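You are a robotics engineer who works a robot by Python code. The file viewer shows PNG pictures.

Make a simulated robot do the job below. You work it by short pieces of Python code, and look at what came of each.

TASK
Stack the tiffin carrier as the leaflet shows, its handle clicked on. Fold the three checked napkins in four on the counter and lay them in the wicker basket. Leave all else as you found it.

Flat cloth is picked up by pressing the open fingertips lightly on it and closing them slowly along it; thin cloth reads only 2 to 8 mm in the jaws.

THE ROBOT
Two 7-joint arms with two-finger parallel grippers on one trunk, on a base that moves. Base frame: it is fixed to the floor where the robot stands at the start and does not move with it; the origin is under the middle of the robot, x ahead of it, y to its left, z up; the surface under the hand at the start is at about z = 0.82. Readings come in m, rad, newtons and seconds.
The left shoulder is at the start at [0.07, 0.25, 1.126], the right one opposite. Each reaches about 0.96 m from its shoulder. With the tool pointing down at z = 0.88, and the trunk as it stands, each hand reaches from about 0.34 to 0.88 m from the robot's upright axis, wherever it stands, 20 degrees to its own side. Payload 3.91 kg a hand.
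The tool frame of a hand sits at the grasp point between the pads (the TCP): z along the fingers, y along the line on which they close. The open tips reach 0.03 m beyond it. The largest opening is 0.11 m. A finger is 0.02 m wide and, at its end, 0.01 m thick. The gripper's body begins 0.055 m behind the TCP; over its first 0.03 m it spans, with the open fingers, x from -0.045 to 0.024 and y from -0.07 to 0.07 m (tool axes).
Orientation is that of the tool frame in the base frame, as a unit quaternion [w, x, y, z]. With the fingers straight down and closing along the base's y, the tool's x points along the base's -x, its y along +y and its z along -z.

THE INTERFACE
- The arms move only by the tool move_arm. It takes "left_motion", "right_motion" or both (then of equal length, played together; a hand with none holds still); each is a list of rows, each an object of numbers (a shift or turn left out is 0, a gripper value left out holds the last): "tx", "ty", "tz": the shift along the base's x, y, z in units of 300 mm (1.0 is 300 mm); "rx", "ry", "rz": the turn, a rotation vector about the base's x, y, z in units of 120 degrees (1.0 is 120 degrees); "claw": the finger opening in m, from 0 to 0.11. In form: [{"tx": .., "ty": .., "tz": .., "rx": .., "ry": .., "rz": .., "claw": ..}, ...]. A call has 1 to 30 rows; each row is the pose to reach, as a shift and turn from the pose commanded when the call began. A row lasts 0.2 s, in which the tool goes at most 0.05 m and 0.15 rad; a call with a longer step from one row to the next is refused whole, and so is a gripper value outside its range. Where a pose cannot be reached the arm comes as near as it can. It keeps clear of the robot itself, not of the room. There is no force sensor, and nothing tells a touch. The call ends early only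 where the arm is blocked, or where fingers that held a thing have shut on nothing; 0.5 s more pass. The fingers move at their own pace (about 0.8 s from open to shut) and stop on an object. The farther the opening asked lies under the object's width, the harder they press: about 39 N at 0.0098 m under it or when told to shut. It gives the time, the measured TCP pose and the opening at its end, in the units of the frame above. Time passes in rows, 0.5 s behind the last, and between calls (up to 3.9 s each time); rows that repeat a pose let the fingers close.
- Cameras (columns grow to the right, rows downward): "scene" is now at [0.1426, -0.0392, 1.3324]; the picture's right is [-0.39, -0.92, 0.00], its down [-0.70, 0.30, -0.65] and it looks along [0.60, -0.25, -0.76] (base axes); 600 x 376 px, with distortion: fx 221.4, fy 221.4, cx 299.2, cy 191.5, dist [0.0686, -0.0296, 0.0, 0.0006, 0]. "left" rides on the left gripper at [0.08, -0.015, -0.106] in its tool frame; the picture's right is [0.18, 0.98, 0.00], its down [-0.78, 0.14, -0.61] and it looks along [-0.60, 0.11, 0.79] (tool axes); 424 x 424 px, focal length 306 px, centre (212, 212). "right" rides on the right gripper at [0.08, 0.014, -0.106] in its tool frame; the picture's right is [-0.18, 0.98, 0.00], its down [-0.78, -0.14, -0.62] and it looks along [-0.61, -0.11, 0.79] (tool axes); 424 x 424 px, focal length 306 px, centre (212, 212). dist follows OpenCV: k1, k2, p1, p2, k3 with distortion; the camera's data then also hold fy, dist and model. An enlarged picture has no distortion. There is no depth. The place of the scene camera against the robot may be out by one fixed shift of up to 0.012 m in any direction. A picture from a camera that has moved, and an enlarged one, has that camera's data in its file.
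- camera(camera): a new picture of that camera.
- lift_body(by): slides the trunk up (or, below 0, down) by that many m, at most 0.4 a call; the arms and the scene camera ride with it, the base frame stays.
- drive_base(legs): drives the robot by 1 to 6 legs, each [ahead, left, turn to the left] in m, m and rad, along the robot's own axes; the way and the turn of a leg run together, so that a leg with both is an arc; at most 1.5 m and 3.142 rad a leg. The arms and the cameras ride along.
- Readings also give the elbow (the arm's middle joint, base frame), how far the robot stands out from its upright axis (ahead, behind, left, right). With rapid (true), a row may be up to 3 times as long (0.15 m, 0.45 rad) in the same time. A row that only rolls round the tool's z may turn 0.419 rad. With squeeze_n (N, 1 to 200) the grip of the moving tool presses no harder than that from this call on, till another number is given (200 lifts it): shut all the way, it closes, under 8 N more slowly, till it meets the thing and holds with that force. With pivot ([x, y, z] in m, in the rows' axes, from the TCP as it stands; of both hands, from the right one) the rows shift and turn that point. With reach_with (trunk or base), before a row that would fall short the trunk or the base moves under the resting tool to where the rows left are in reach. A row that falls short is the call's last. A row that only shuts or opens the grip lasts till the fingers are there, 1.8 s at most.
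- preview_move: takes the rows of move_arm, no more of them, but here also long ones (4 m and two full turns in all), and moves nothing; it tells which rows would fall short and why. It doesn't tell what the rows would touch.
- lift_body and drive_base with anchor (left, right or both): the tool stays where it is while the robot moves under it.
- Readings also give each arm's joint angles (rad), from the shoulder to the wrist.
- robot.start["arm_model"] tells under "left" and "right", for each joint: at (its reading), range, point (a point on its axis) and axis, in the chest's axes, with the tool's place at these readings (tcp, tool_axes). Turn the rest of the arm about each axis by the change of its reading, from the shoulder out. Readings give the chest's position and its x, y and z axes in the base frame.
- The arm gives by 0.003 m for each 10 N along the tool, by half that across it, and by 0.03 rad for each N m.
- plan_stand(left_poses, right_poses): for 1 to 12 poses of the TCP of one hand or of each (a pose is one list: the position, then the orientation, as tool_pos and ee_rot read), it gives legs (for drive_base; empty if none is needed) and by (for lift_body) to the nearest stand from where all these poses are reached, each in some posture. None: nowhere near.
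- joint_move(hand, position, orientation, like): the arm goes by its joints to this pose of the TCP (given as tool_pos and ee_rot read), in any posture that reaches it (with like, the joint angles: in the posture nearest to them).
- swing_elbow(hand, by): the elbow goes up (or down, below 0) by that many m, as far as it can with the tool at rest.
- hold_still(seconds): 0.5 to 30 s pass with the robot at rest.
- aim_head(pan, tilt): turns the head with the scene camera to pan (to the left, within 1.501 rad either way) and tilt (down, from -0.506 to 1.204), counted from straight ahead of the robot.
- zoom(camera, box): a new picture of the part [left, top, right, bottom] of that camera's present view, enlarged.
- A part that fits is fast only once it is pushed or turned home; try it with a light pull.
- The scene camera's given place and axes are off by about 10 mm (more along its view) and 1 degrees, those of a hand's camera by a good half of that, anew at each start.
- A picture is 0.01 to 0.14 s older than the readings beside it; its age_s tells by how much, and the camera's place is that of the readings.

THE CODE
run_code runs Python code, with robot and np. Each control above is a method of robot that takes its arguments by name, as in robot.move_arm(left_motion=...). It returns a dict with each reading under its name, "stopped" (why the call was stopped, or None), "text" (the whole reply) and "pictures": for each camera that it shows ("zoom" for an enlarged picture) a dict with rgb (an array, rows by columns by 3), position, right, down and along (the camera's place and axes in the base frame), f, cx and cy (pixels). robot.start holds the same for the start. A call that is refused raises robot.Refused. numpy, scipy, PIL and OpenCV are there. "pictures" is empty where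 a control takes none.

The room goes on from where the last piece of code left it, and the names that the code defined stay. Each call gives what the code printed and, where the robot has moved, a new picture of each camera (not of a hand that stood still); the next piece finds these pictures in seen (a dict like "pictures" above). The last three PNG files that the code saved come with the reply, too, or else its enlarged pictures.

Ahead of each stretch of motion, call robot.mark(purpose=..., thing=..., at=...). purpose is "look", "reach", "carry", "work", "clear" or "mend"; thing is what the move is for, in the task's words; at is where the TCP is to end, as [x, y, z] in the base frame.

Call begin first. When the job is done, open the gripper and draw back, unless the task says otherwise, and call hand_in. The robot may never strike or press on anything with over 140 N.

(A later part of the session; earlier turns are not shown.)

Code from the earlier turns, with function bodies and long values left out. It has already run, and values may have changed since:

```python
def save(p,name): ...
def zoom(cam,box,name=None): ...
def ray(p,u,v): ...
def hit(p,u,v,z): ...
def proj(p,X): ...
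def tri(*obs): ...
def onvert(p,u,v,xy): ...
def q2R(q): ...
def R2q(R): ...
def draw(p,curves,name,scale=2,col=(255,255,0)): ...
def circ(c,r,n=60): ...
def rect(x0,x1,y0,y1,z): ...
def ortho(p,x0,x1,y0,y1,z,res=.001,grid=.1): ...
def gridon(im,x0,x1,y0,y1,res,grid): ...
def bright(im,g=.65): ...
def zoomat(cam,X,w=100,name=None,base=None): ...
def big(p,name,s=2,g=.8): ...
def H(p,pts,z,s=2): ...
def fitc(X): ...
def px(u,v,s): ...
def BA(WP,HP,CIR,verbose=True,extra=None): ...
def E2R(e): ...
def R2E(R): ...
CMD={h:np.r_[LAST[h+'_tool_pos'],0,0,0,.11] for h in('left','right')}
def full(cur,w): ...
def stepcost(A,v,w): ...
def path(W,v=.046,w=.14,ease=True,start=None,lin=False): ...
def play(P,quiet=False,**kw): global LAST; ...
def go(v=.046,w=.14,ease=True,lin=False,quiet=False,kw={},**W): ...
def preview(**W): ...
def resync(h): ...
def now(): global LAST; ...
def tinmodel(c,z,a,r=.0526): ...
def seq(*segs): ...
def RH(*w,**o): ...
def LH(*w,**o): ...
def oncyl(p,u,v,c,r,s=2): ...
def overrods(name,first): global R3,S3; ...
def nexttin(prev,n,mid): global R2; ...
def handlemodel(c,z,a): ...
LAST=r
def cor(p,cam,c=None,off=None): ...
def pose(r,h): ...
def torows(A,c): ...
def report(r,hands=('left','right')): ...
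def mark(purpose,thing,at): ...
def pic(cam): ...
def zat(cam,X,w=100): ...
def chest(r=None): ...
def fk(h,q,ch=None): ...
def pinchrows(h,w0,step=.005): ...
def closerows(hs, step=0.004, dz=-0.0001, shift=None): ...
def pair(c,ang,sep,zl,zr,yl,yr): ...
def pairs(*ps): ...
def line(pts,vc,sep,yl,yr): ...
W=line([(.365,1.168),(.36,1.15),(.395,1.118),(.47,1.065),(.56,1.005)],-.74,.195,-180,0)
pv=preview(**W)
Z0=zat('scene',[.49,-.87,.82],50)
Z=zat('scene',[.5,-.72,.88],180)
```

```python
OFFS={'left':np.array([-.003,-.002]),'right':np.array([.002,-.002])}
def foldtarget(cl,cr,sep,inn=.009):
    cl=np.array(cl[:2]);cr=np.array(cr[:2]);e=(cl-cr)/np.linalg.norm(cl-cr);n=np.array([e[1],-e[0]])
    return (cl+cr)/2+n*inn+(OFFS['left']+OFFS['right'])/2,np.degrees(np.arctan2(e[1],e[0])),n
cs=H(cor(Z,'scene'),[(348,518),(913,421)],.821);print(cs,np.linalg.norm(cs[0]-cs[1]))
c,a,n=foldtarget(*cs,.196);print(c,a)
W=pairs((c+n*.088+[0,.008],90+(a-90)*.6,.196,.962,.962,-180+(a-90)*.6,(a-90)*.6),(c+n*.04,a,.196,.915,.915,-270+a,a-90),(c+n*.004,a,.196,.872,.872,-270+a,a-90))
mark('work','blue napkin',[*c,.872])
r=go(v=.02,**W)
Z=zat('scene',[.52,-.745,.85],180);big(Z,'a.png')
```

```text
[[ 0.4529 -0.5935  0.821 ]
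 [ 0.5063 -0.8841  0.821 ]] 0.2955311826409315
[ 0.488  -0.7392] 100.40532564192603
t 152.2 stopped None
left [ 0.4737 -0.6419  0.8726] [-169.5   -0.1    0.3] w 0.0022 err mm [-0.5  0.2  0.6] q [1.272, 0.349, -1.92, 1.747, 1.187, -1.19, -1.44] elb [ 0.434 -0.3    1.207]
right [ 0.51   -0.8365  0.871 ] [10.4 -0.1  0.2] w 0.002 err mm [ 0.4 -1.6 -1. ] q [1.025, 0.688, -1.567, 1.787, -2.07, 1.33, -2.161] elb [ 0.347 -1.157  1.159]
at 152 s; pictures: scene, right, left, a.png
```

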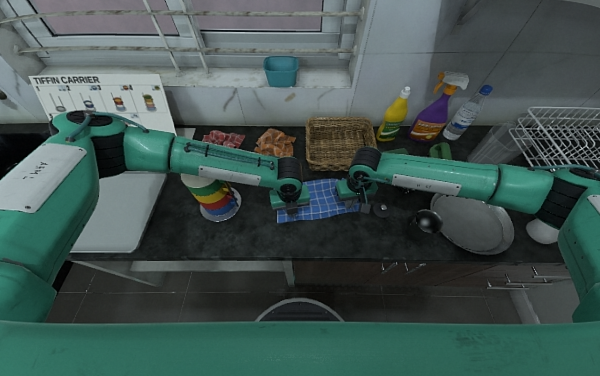

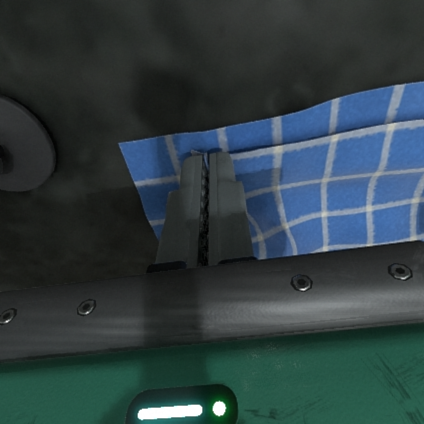

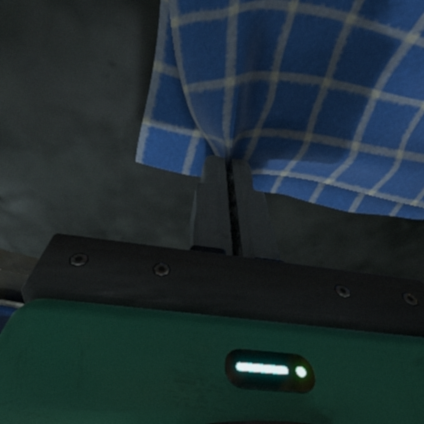

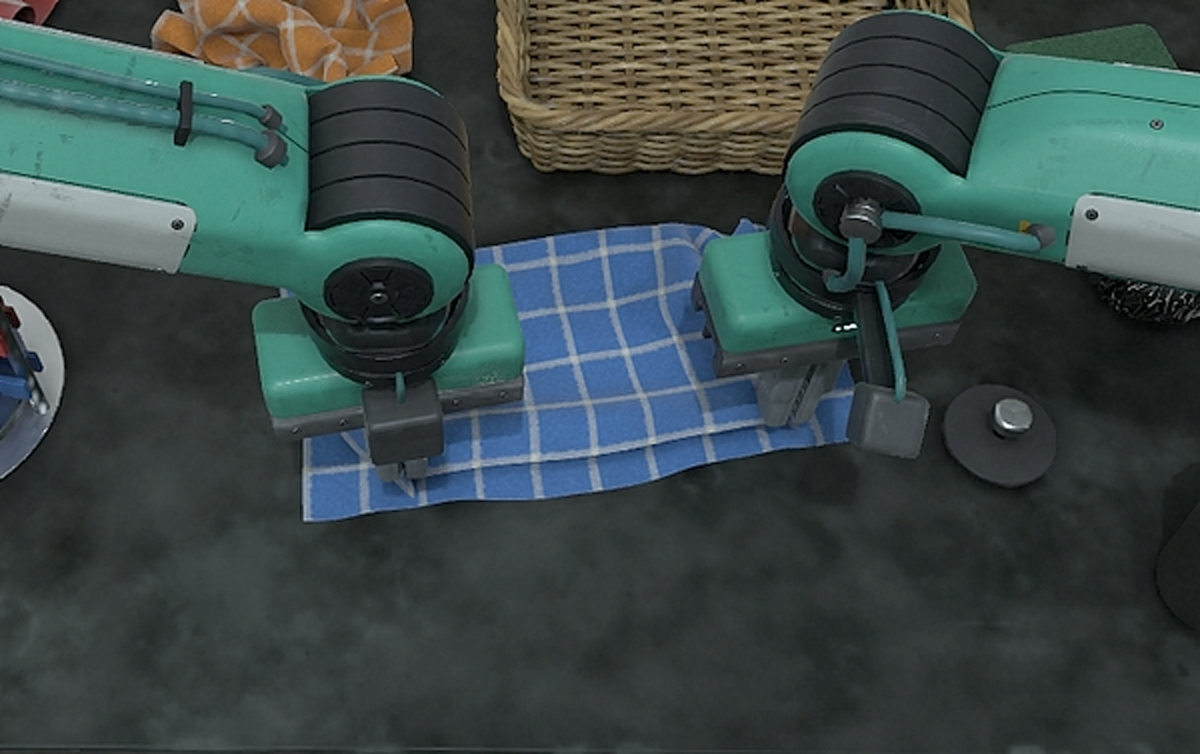

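```python
pl=cor(pic('left'),'left');pr=cor(pic('right'),'right')
cl=hit(pl,136,161,.8205);cr=hit(pr,119,143,.8205);print(cl,cr)
for h,cc in(('left',cl),('right',cr)):
    P,R=pose(LAST,h);print(h,R.T@(cc-P))
e=hit(pl,202,177,.8205);print(e, hit(pr,222,128,.8205))
print('top edge',hit(pl,260,173,.8426),hit(pr,240,151,.841))
big(zoom('left',[110,60,290,240]),'a.png');big(zoom('right',[100,70,280,250]),'b.png')
```

```text
[ 0.4501 -0.5947  0.8205] [ 0.5037 -0.8863  0.8205]
left [-0.0146 -0.051   0.0518]
right [ 0.0153 -0.0481  0.0503]
[ 0.4535 -0.6364  0.8205] [ 0.495  -0.83    0.8205]
top edge [ 0.4802 -0.6609  0.8426] [ 0.4981 -0.8218  0.841 ]
at 152 s; pictures: a.png, b.png
```

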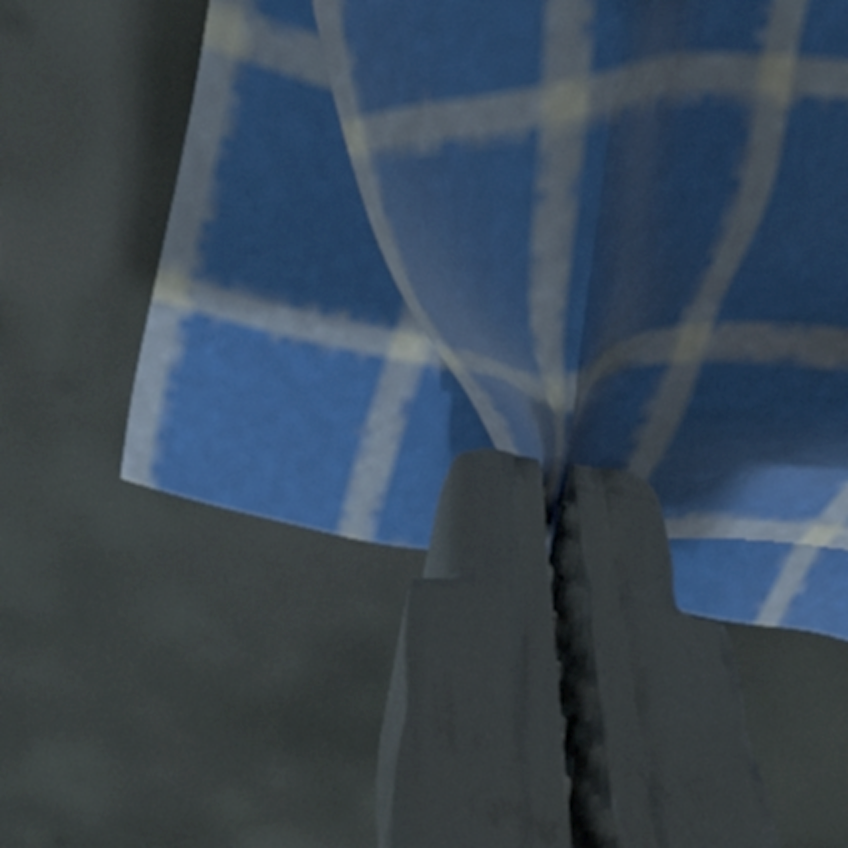

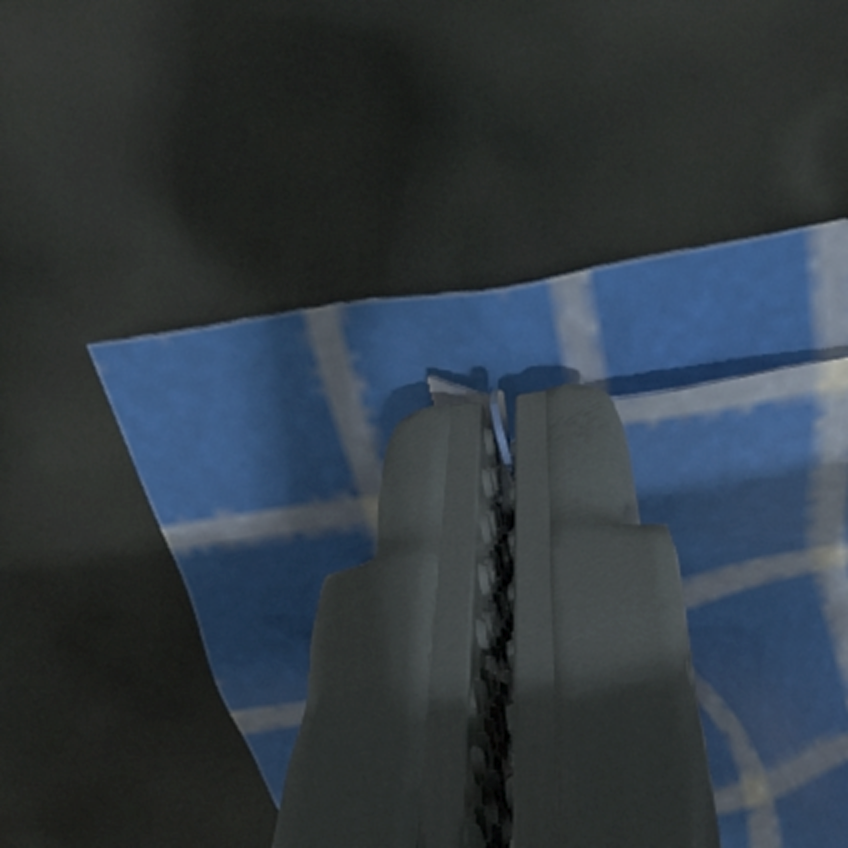

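```python
def openrows(hs,shift,w1=.04,n=6):
    P={}
    for h in hs:
        A=np.repeat(CMD[h][None],n+1,0);f=np.minimum(np.arange(1,n+2)/n,1)
        A[:,6]=np.maximum(.013,f*w1);A[:,:3]+=np.outer(np.r_[0,f[:-1]],shift[h]);P[h]=A
    return P
mark('work','blue napkin',[*c,.851])
r=go(v=.008,left=[dict(p=[CMD['left'][0]-.014,CMD['left'][1]-.002,.8515])],right=[dict(p=[CMD['right'][0]-.004,CMD['right'][1],.851])])
e=np.array([np.cos(np.radians(a)),np.sin(np.radians(a)),0])
mark('clear','blue napkin',[*c,.92])
r=play(openrows(['left','right'],dict(left=e*.02,right=-e*.02)))
r=go(v=.025,left=[dict(d=[0,0,.03]),dict(d=[-.01,.01,.06])],right=[dict(d=[0,0,.03]),dict(d=[0,-.02,.06])])
Z=zat('scene',[.54,-.745,.83],150);big(Z,'a.png')
```

```text
t 153.6 stopped None
left [ 0.4599 -0.644   0.8534] [-169.5   -0.     0.3] w 0.0022 err mm [-0.3  0.1  1.9] q [1.236, 0.339, -1.937, 1.744, 1.141, -1.175, -1.41] elb [ 0.43  -0.303  1.194]
right [ 0.5055 -0.8364  0.8516] [10.4 -0.2  0.2] w 0.002 err mm [-0.1 -1.5  0.6] q [0.998, 0.677, -1.581, 1.761, -2.096, 1.299, -2.162] elb [ 0.345 -1.155  1.15 ]
t 156.0 stopped None
left [ 0.4567 -0.6245  0.8534] [-169.8   -0.2    0.3] w 0.0395 err mm [ 0.1 -0.1  1.9] q [1.239, 0.386, -1.944, 1.777, 1.134, -1.166, -1.424] elb [ 0.425 -0.286  1.196]
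right [ 0.5094 -0.855   0.8519] [10.6 -0.4  0.4] w 0.0398 err mm [ 0.1 -0.5  0.9] q [1.0, 0.716, -1.578, 1.761, -2.082, 1.279, -2.204] elb [ 0.337 -1.167  1.156]
t 157.7 stopped None
left [ 0.4466 -0.6141  0.9413] [-169.6   -0.2    0.3] w 0.0395 err mm [-0.   0.3 -0.2] q [1.368, 0.457, -1.885, 1.963, 1.236, -1.272, -1.377] elb [ 0.429 -0.26   1.246]
right [ 0.5093 -0.8756  0.9407] [10.4 -0.1  0.5] w 0.04 err mm [ 0.1 -1.1 -0.3] q [1.108, 0.817, -1.515, 1.915, -1.967, 1.403, -2.201] elb [ 0.33  -1.197  1.198]
at 158 s; pictures: scene, right, left, a.png
```

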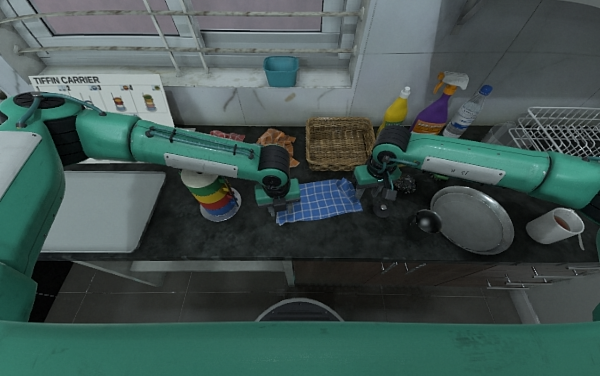

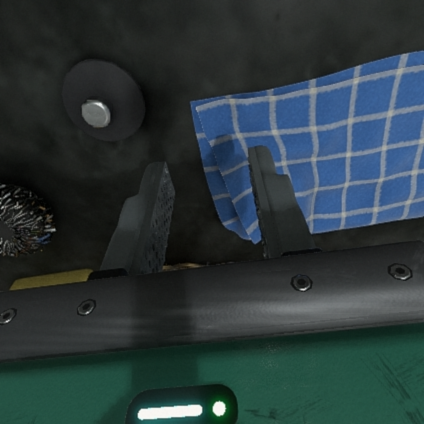

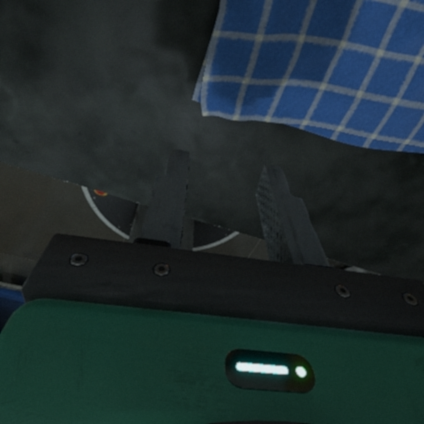

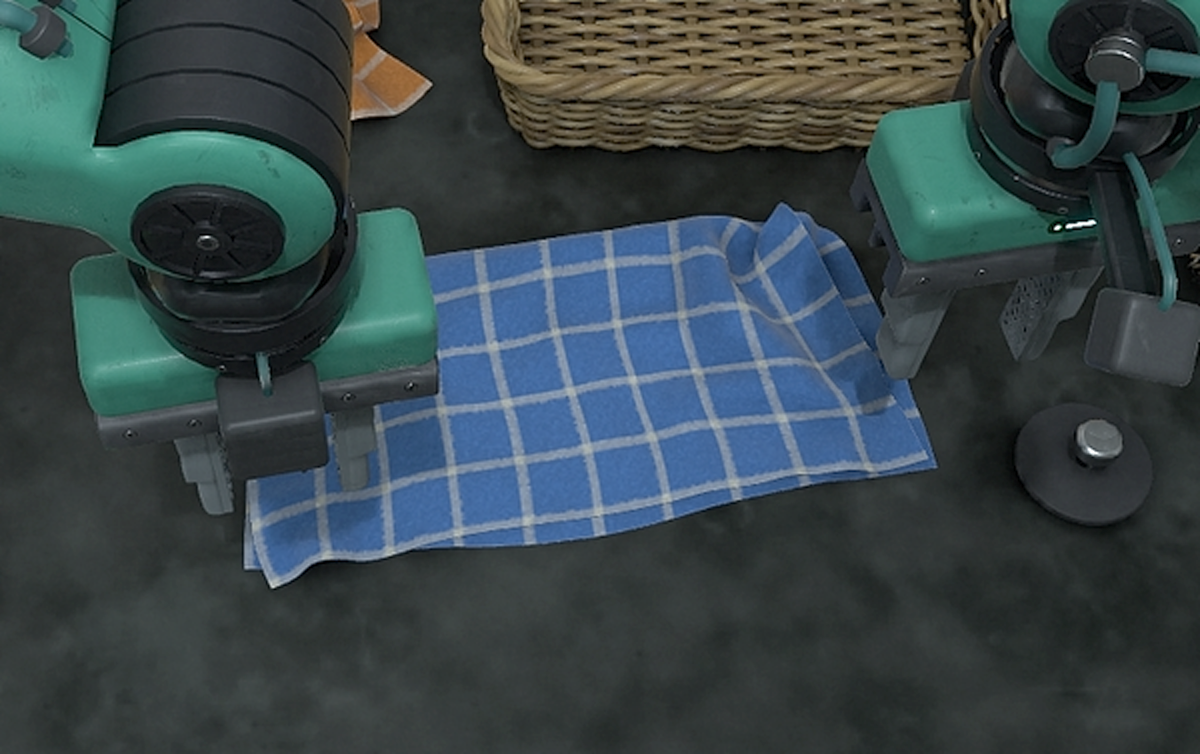

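```python
mark('reach','blue napkin',[.527,-.612,.925])
r=go(left=[dict(p=[.527,-.612,.925])],right=[dict(p=[.52,-.965,.99])],v=.035)
LB=pic('left');Z=zat('scene',[.54,-.745,.83],150)
save(bright(ortho(cor(LB,'left'),.42,.68,-.76,-.52,.822,.0003,.02)),'a.png')
save(bright(ortho(cor(Z,'scene'),.42,.70,-.94,-.52,.822,.0004,.05)),'b.png')
```

```text
t 159.2 stopped None
left [ 0.5272 -0.6123  0.9253] [-169.8   -0.2    0.2] w 0.0395 err mm [ 0.2 -0.3  0.3] q [1.356, 0.422, -1.852, 1.717, 1.309, -1.237, -1.595] elb [ 0.433 -0.272  1.241]
right [ 0.52   -0.9668  0.9893] [10.4 -0.   0.6] w 0.04 err mm [ 0.  -1.8 -0.7] q [1.166, 1.018, -1.456, 1.939, -1.848, 1.422, -2.393] elb [ 0.281 -1.249  1.239]
at 159 s; pictures: scene, right, left, a.png, b.png
```

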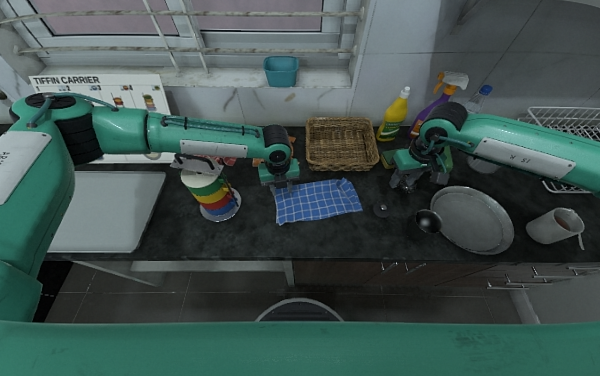

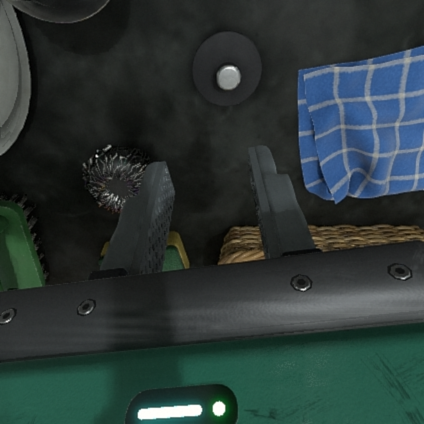

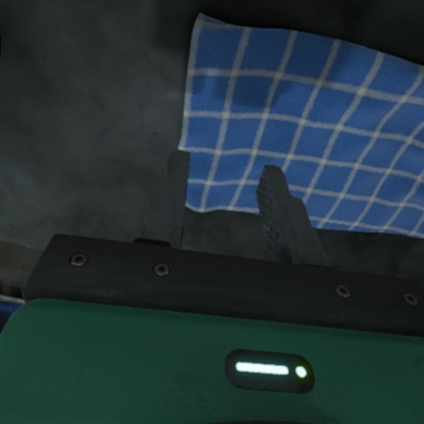

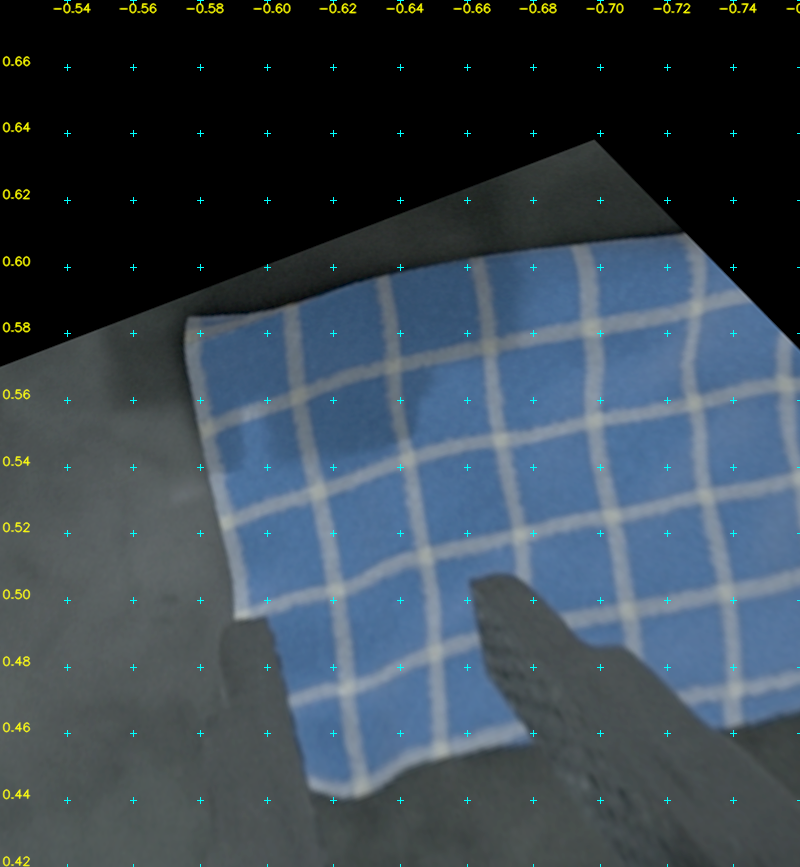

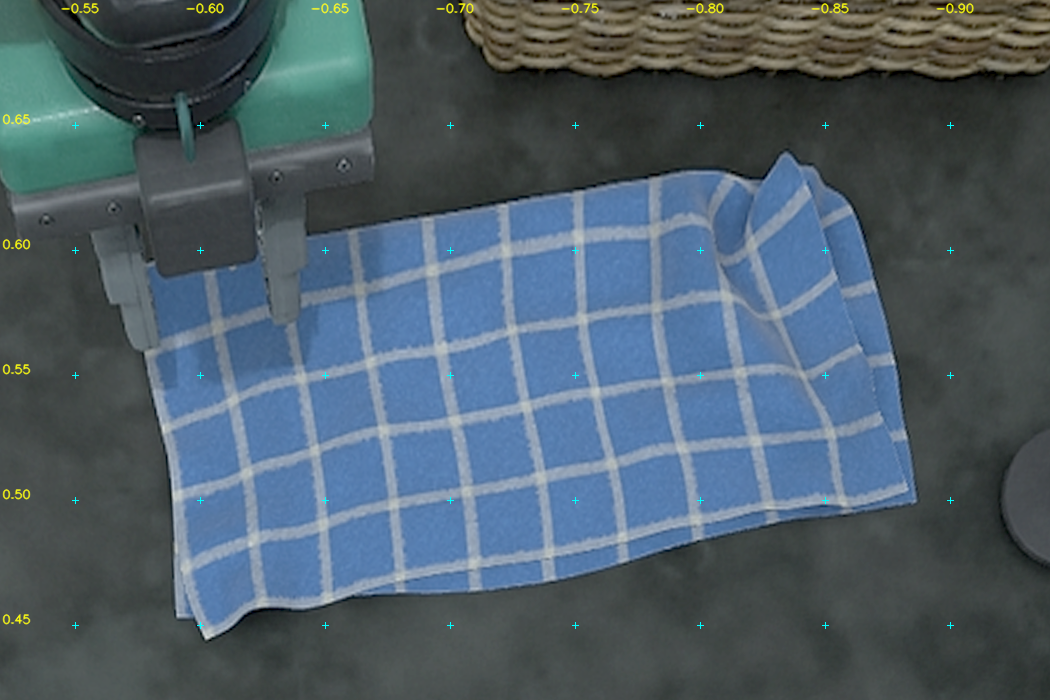

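```python
mark('reach','blue napkin',[.521,-.618,.852])
r=play(seq(LH(dict(p=[.521,-.618,.862],yaw=-170.5),v=.022,ease=False),LH(dict(z=.8482),v=.007,ease=False)))
r=play(closerows(['left'],dz=.0001))
if r['left_gripper_width']>.0015:
    mark('work','blue napkin',[.527,-.65,.915])
    r=go(left=[dict(p=[.523,-.625,.88]),dict(p=[.527,-.65,.915])],v=.02)
big(zat('scene',[.53,-.68,.87],130),'a.png');big(pic('right'),'b.png');big(pic('left'),'c.png')
```

```text
t 160.6 stopped None
left [ 0.5209 -0.6188  0.8531] [-170.2    0.    -0.1] w 0.0398 err mm [-0.1 -0.8  4.9] q [1.258, 0.363, -1.913, 1.602, 1.232, -1.145, -1.607] elb [ 0.43  -0.294  1.203]
t 167.9 stopped None
left [ 0.5212 -0.6188  0.8532] [-170.8    0.2    0.2] w 0.0031 err mm [ 0.2 -0.8  4.2] q [1.258, 0.367, -1.913, 1.607, 1.227, -1.141, -1.614] elb [ 0.43  -0.293  1.203]
t 169.5 stopped None
left [ 0.5271 -0.6498  0.915 ] [-170.7    0.1    0.2] w 0.0031 err mm [ 0.1  0.2 -0. ] q [1.333, 0.33, -1.848, 1.653, 1.299, -1.239, -1.581] elb [ 0.443 -0.308  1.231]
at 169 s; pictures: scene, left, a.png, b.png, c.png
```

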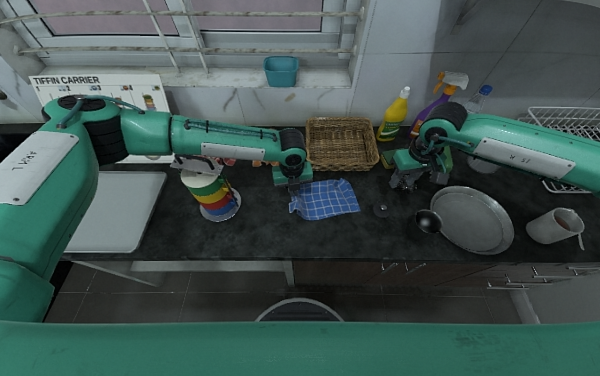

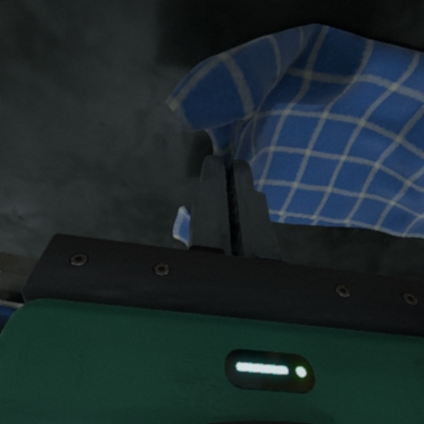

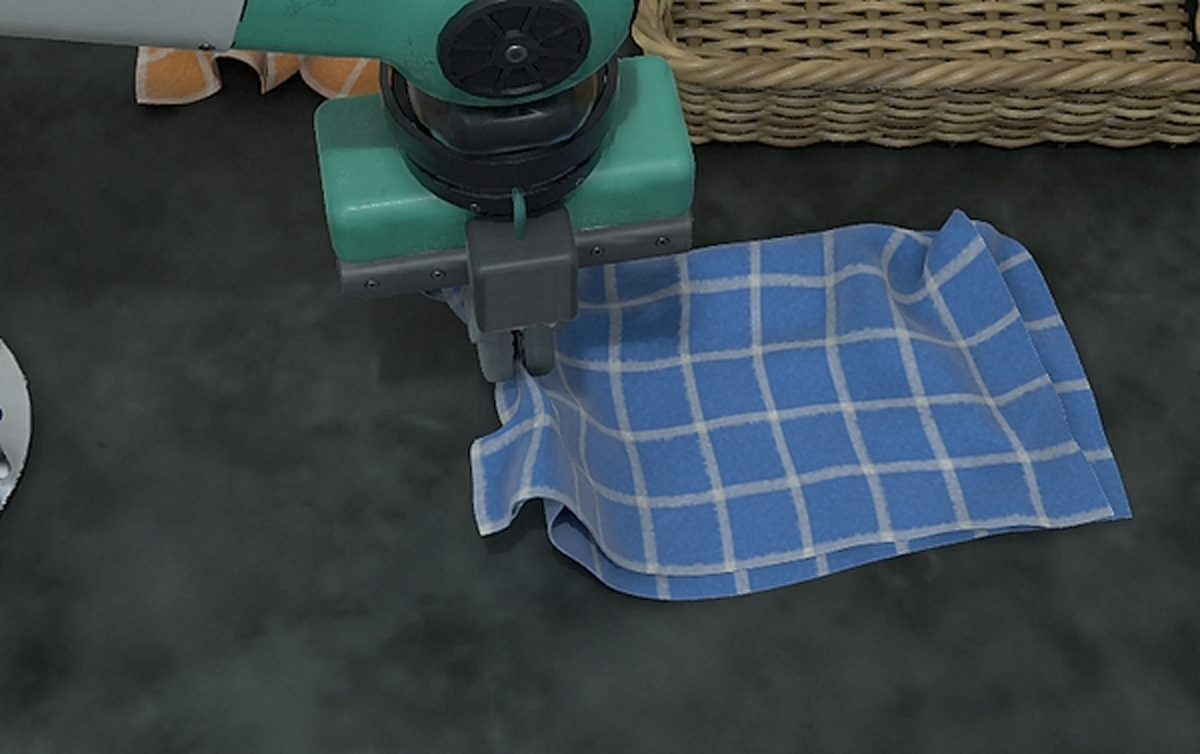

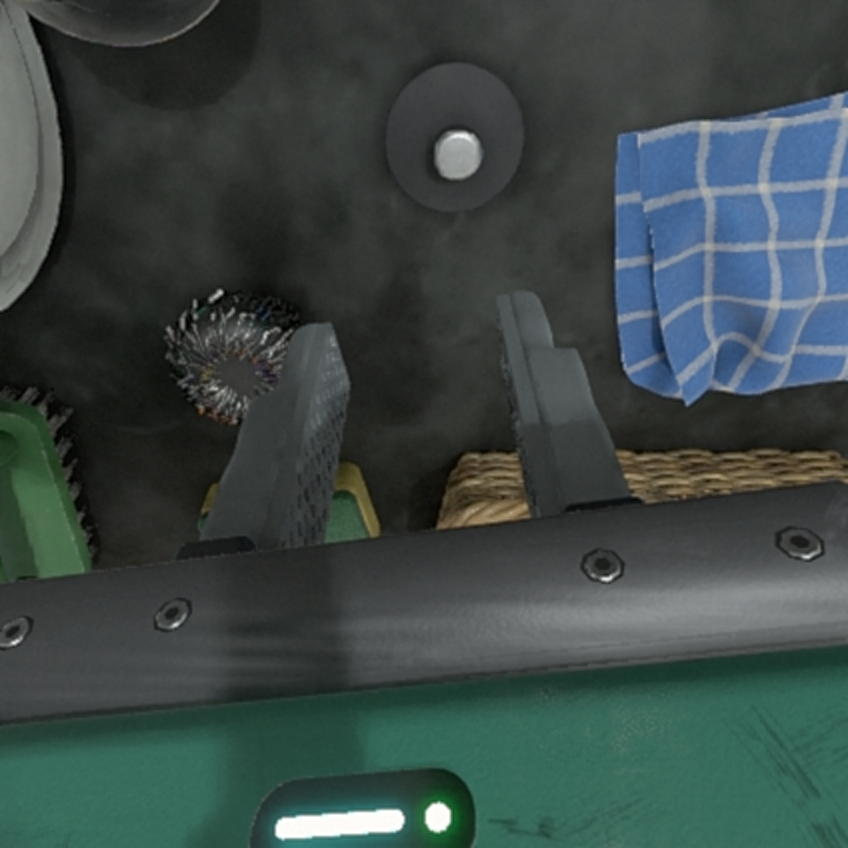

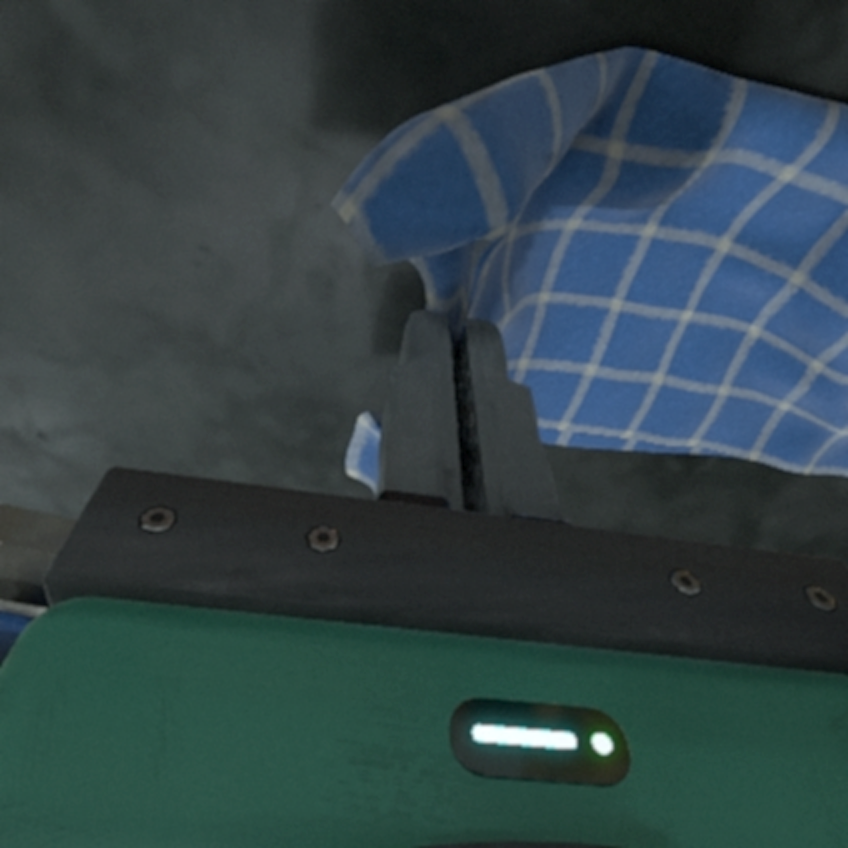

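```python
def tipwp(tip,yaw,roll=0,pitch=0,**k):
    R=E2R([yaw,pitch,roll]);return dict(p=np.array(tip)-R[:,2]*.03,yaw=yaw,roll=roll,pitch=pitch,**k)
ax=np.array([.17,-.985]);m0=np.array([.5395,-.732])
Wl=[tipwp([*(m0+ax*s),z],-170.3,-t) for s,z,t in[(-.035,.908,4),(.02,.905,12),(.068,.875,20),(.094,.842,25)]]
Wr=[dict(p=[.50,-1.02,1.03]),dict(p=[.48,-1.08,1.06]),dict(p=[.47,-1.11,1.07]),dict(p=[.465,-1.12,1.075])]
pv=preview(left=Wl+[tipwp([*(m0+ax*.16),.836],-170.3,-25)],right=Wr)
for t in(10,15,20): pv=preview(left=Wl[:2]+[tipwp([*(m0+ax*.094),.836],-170.3,-t),tipwp([*(m0+ax*.16),.836],-170.3,-t)],right=Wr)
```

```text
left hand would fall short: row 4, 5 (row 4: the arm would meet the robot's body; short by 0.052 m and 0.035 rad; no clear posture reaches the last pose from here; it does with the base 0.0 m ahead and -0.1 to the left and the trunk moved by -0.15; with reach_with the robot looks for a place from which the rows are in reach)
left hand would fall short: row 5 (row 5: joint 2 at its end (1 is at the shoulder); short by 0.032 m and 0.0 rad; the last pose is in reach with the trunk moved by -0.3 m; with reach_with the robot looks for a place from which the rows are in reach)
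left hand would fall short: row 4, 5 (row 4: joint 2 at its end (1 is at the shoulder); short by 0.02 m and 0.0 rad; no clear posture reaches the last pose from here; it does with the base 0.0 m ahead and -0.1 to the left; it does with the tool turned by [-0.524, -0.017, 0.0] rad about the base axes; with reach_with the robot looks for a place from which the rows are in reach)
left hand would fall short: row 4, 5 (row 4: the arm would meet the robot's body; short by 0.038 m and 0.0 rad; no clear posture reaches the last pose from here; it does with the base 0.0 m ahead and -0.1 to the left and the trunk moved by -0.15; with reach_with the robot looks for a place from which the rows are in reach)
at 169 s; pictures: scene
```

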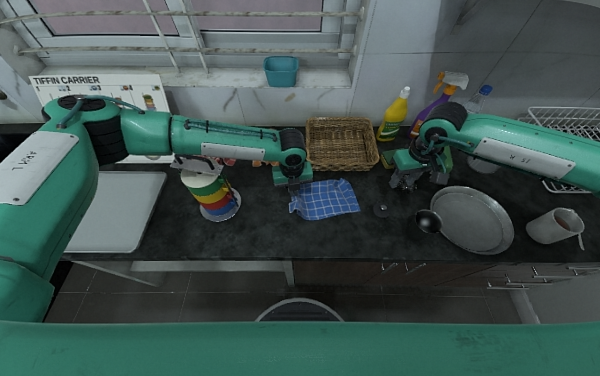

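```python
Wl=[tipwp([*(m0+ax*s),z],-170.3,-t) for s,z,t in[(-.035,.908,2),(.02,.905,5),(.068,.878,7),(.095,.845,8)]]
pv=preview(left=Wl,right=Wr)
if 'every row is in reach' in pv['text']:
    mark('work','blue napkin',Wl[-1]['p'])
    r=go(left=Wl,right=Wr,v=.024)
    big(zat('scene',[.55,-.80,.84],100),'a.png');big(pic('left'),'c.png')
```

```text
every row is in reach
t 172.7 stopped None
left [ 0.5563 -0.83    0.875 ] [-170.2    0.    -7.9] w 0.0031 err mm [-0.1 -0.3  0.3] q [1.237, -0.229, -1.854, 0.962, 1.388, -1.358, -1.702] elb [ 0.433 -0.529  1.195]
right [ 0.4645 -1.1215  1.0739] [10.2 -0.   0.6] w 0.04 err mm [-0.5 -1.5 -1.1] q [1.218, 1.426, -1.351, 2.026, -1.667, 1.471, -2.719] elb [ 0.147 -1.313  1.303]
at 173 s; pictures: scene, right, left, a.png, c.png
```

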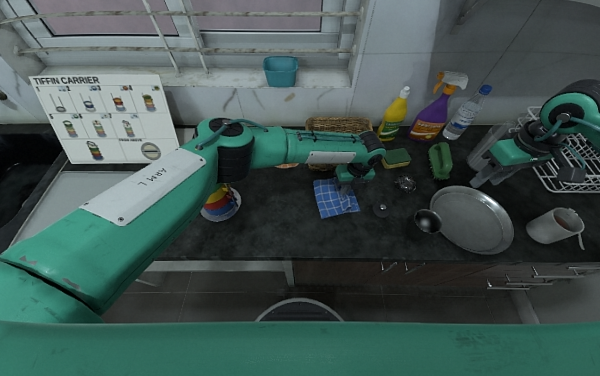

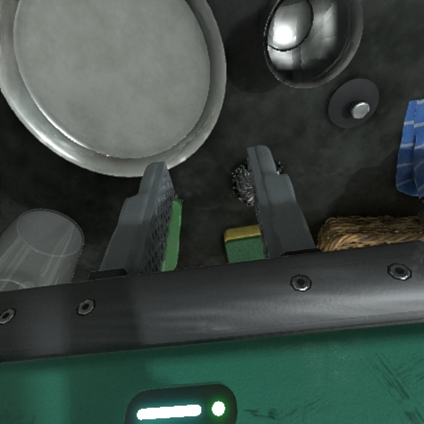

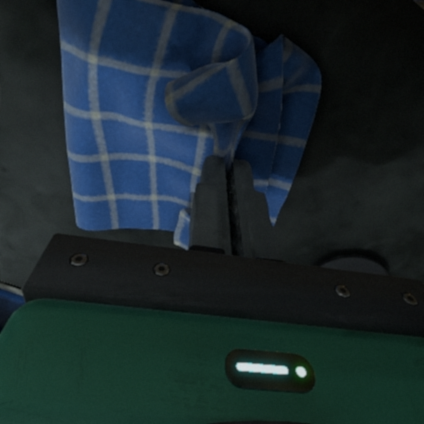

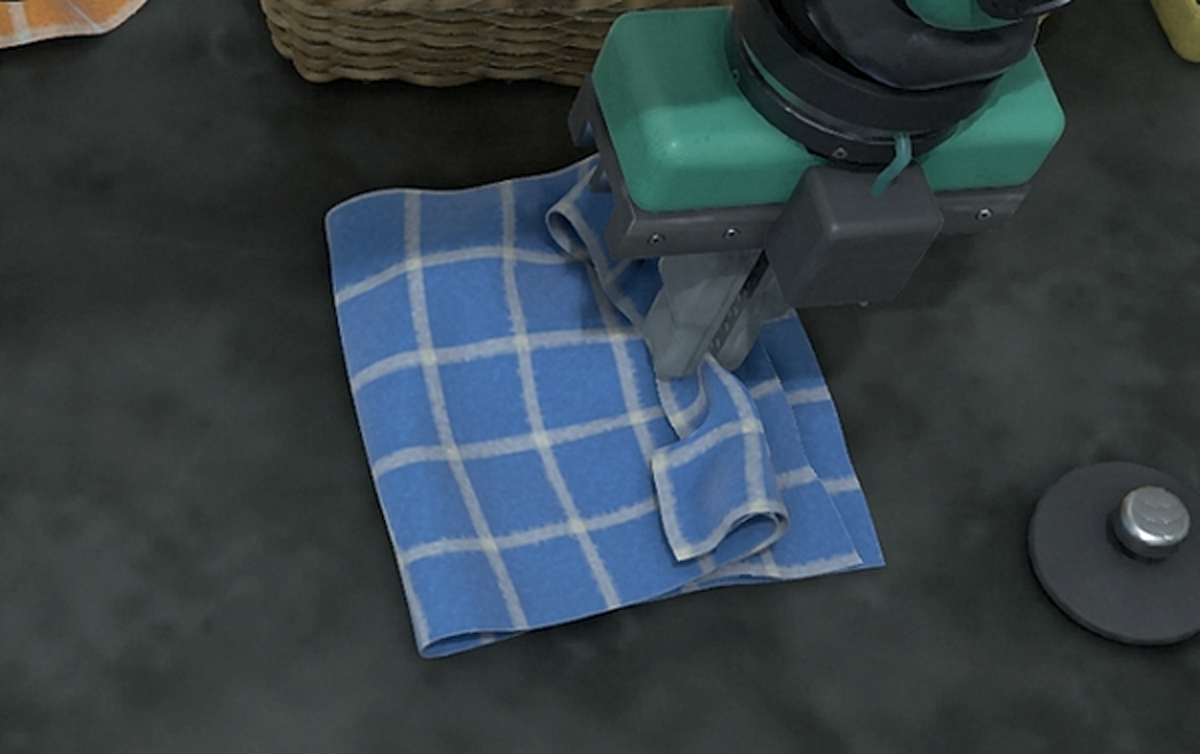

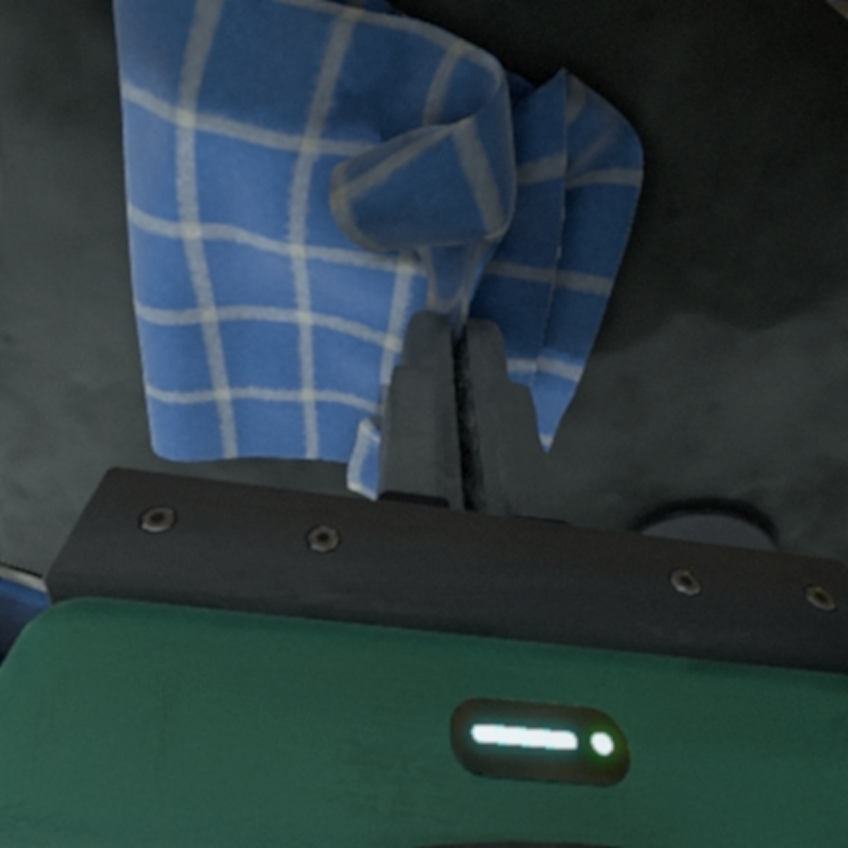

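```python
W1=[tipwp([*(m0+ax*.096),.833],-170.3,-6)]
W2=[tipwp([*(m0+ax*.108),.833],-170.3,-2,claw=.026),tipwp([*(m0+ax*.135),.832],-170.3,6,claw=.026),tipwp([*(m0+ax*.165),.833],-170.3,12)]
W3=[tipwp([*(m0+ax*.17),.86],-170.3,12),tipwp([*(m0+ax*.13-[.03,0]),.92],-170.3,8)]
pv=preview(left=W1+W2+W3)
if 'every row is in reach' in pv['text']:
    mark('work','blue napkin',W2[-1]['p'])
    r=play(seq(LH(*W1,v=.008,ease=False),LH(dict(claw=.014),one=True),LH(*W2,v=.012,ease=False)))
    big(zat('scene',[.55,-.80,.84],100),'a.png');big(pic('left'),'c.png')
```

```text
every row is in reach
t 175.1 stopped None
left [ 0.5665 -0.889   0.8621] [-170.2   -0.2   11.7] w 0.026 err mm [-0.  -0.6 -0.2] q [1.164, -0.215, -1.773, 0.941, 1.344, -1.051, -1.751] elb [ 0.424 -0.524  1.17 ]
at 175 s; pictures: scene, left, a.png, c.png
```

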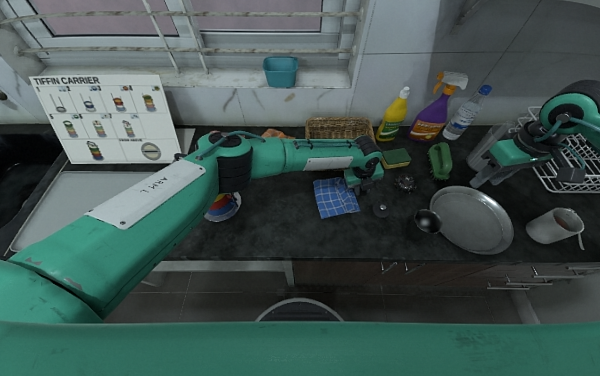

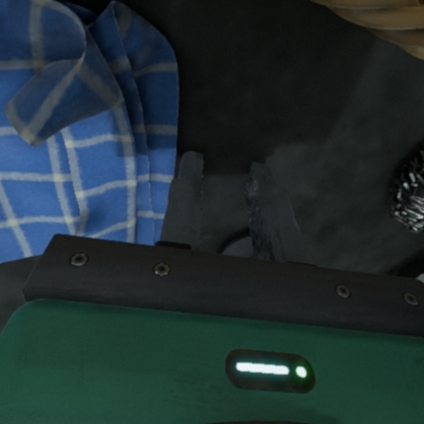

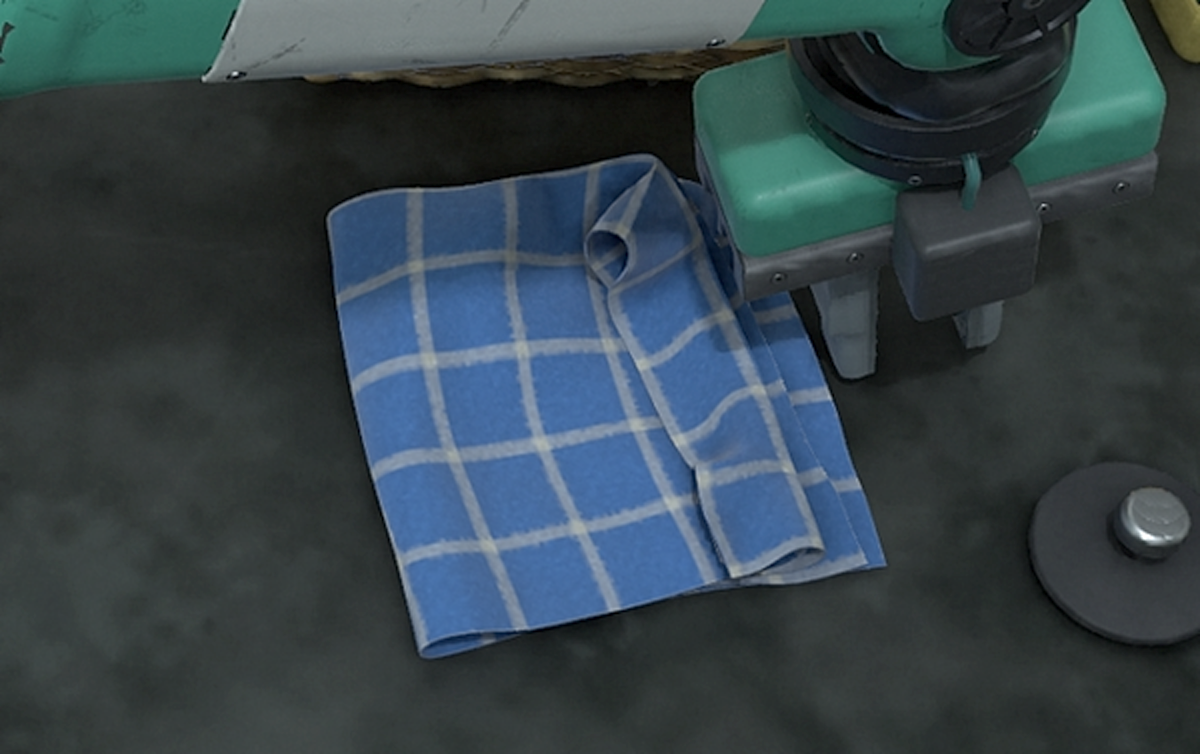

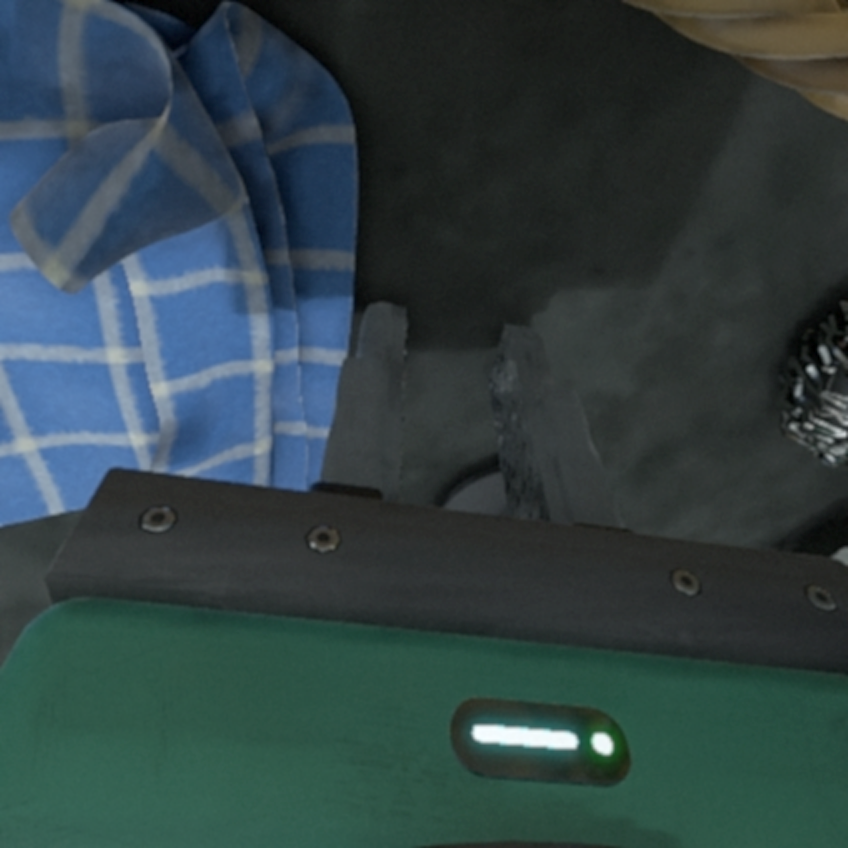

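```python
Z=zat('scene',[.55,-.80,.84],90)
save(bright(ortho(cor(Z,'scene'),.44,.66,-.92,-.69,.829,.00025,.02)),'a.png')
save(bright(ortho(cor(pic('left'),'left'),.44,.66,-.92,-.69,.829,.00025,.02)),'b.png')
```

```text
at 175 s; pictures: a.png, b.png
```

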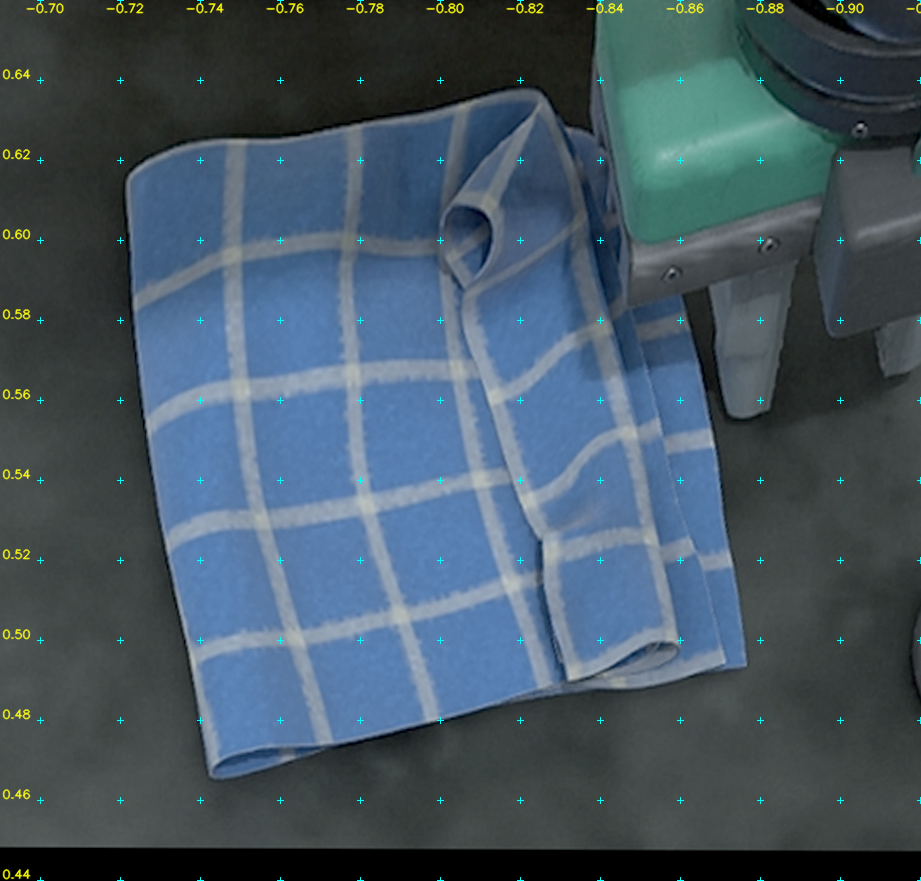

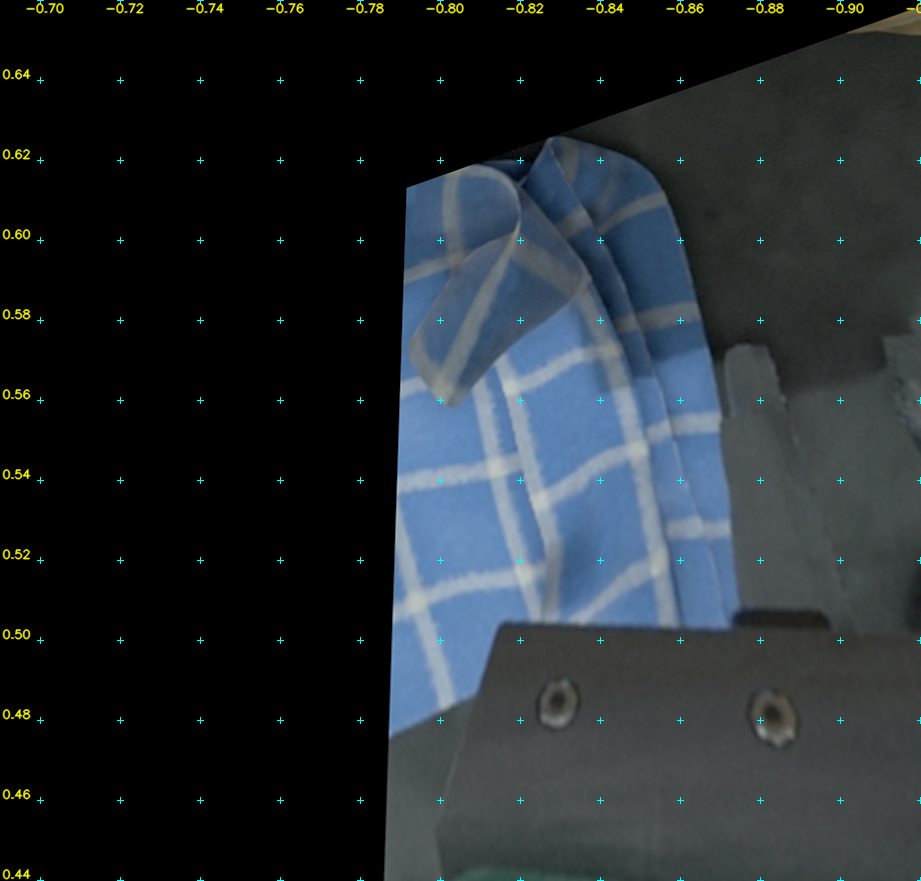

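```python
Wl=[dict(p=[.56,-.885,.92],roll=8),dict(p=[.50,-.72,1.05],roll=0,yaw=-175),dict(p=[.46,-.55,1.14],yaw=-180),dict(p=[.45,-.50,1.16],claw=.04),dict(p=[.45,-.50,1.16])]
Wr=[dict(p=[.465,-1.12,1.075],yaw=5),dict(p=[.48,-1.05,1.06],yaw=-20),dict(p=[.52,-.88,.99],yaw=-58,claw=.07),dict(p=[.537,-.792,.90],yaw=-73),dict(p=[.537,-.790,.857])]
pv=preview(left=Wl,right=Wr)
if 'every row is in reach' in pv['text']:
    mark('mend','blue napkin',[.537,-.79,.857])
    r=go(left=Wl,right=Wr,v=.042)
    big(zat('scene',[.55,-.80,.84],100),'a.png');big(zoom('right',[50,40,370,300]),'c.png')
```

```text
every row is in reach
t 180.1 stopped None
left [ 0.4497 -0.5001  1.1599] [-180.    -0.1   -0.1] w 0.0403 err mm [-0.3 -0.1 -0.1] q [1.682, 0.817, -1.62, 2.206, 1.648, -1.553, -1.758] elb [ 0.357 -0.142  1.358]
right [ 0.5368 -0.7912  0.8565] [-72.8  -0.4   0. ] w 0.07 err mm [-0.2 -1.2 -0.5] q [0.986, 0.546, -1.513, 1.646, -2.101, 1.37, -0.73] elb [ 0.366 -1.111  1.134]
at 180 s; pictures: scene, right, left, a.png, c.png
```

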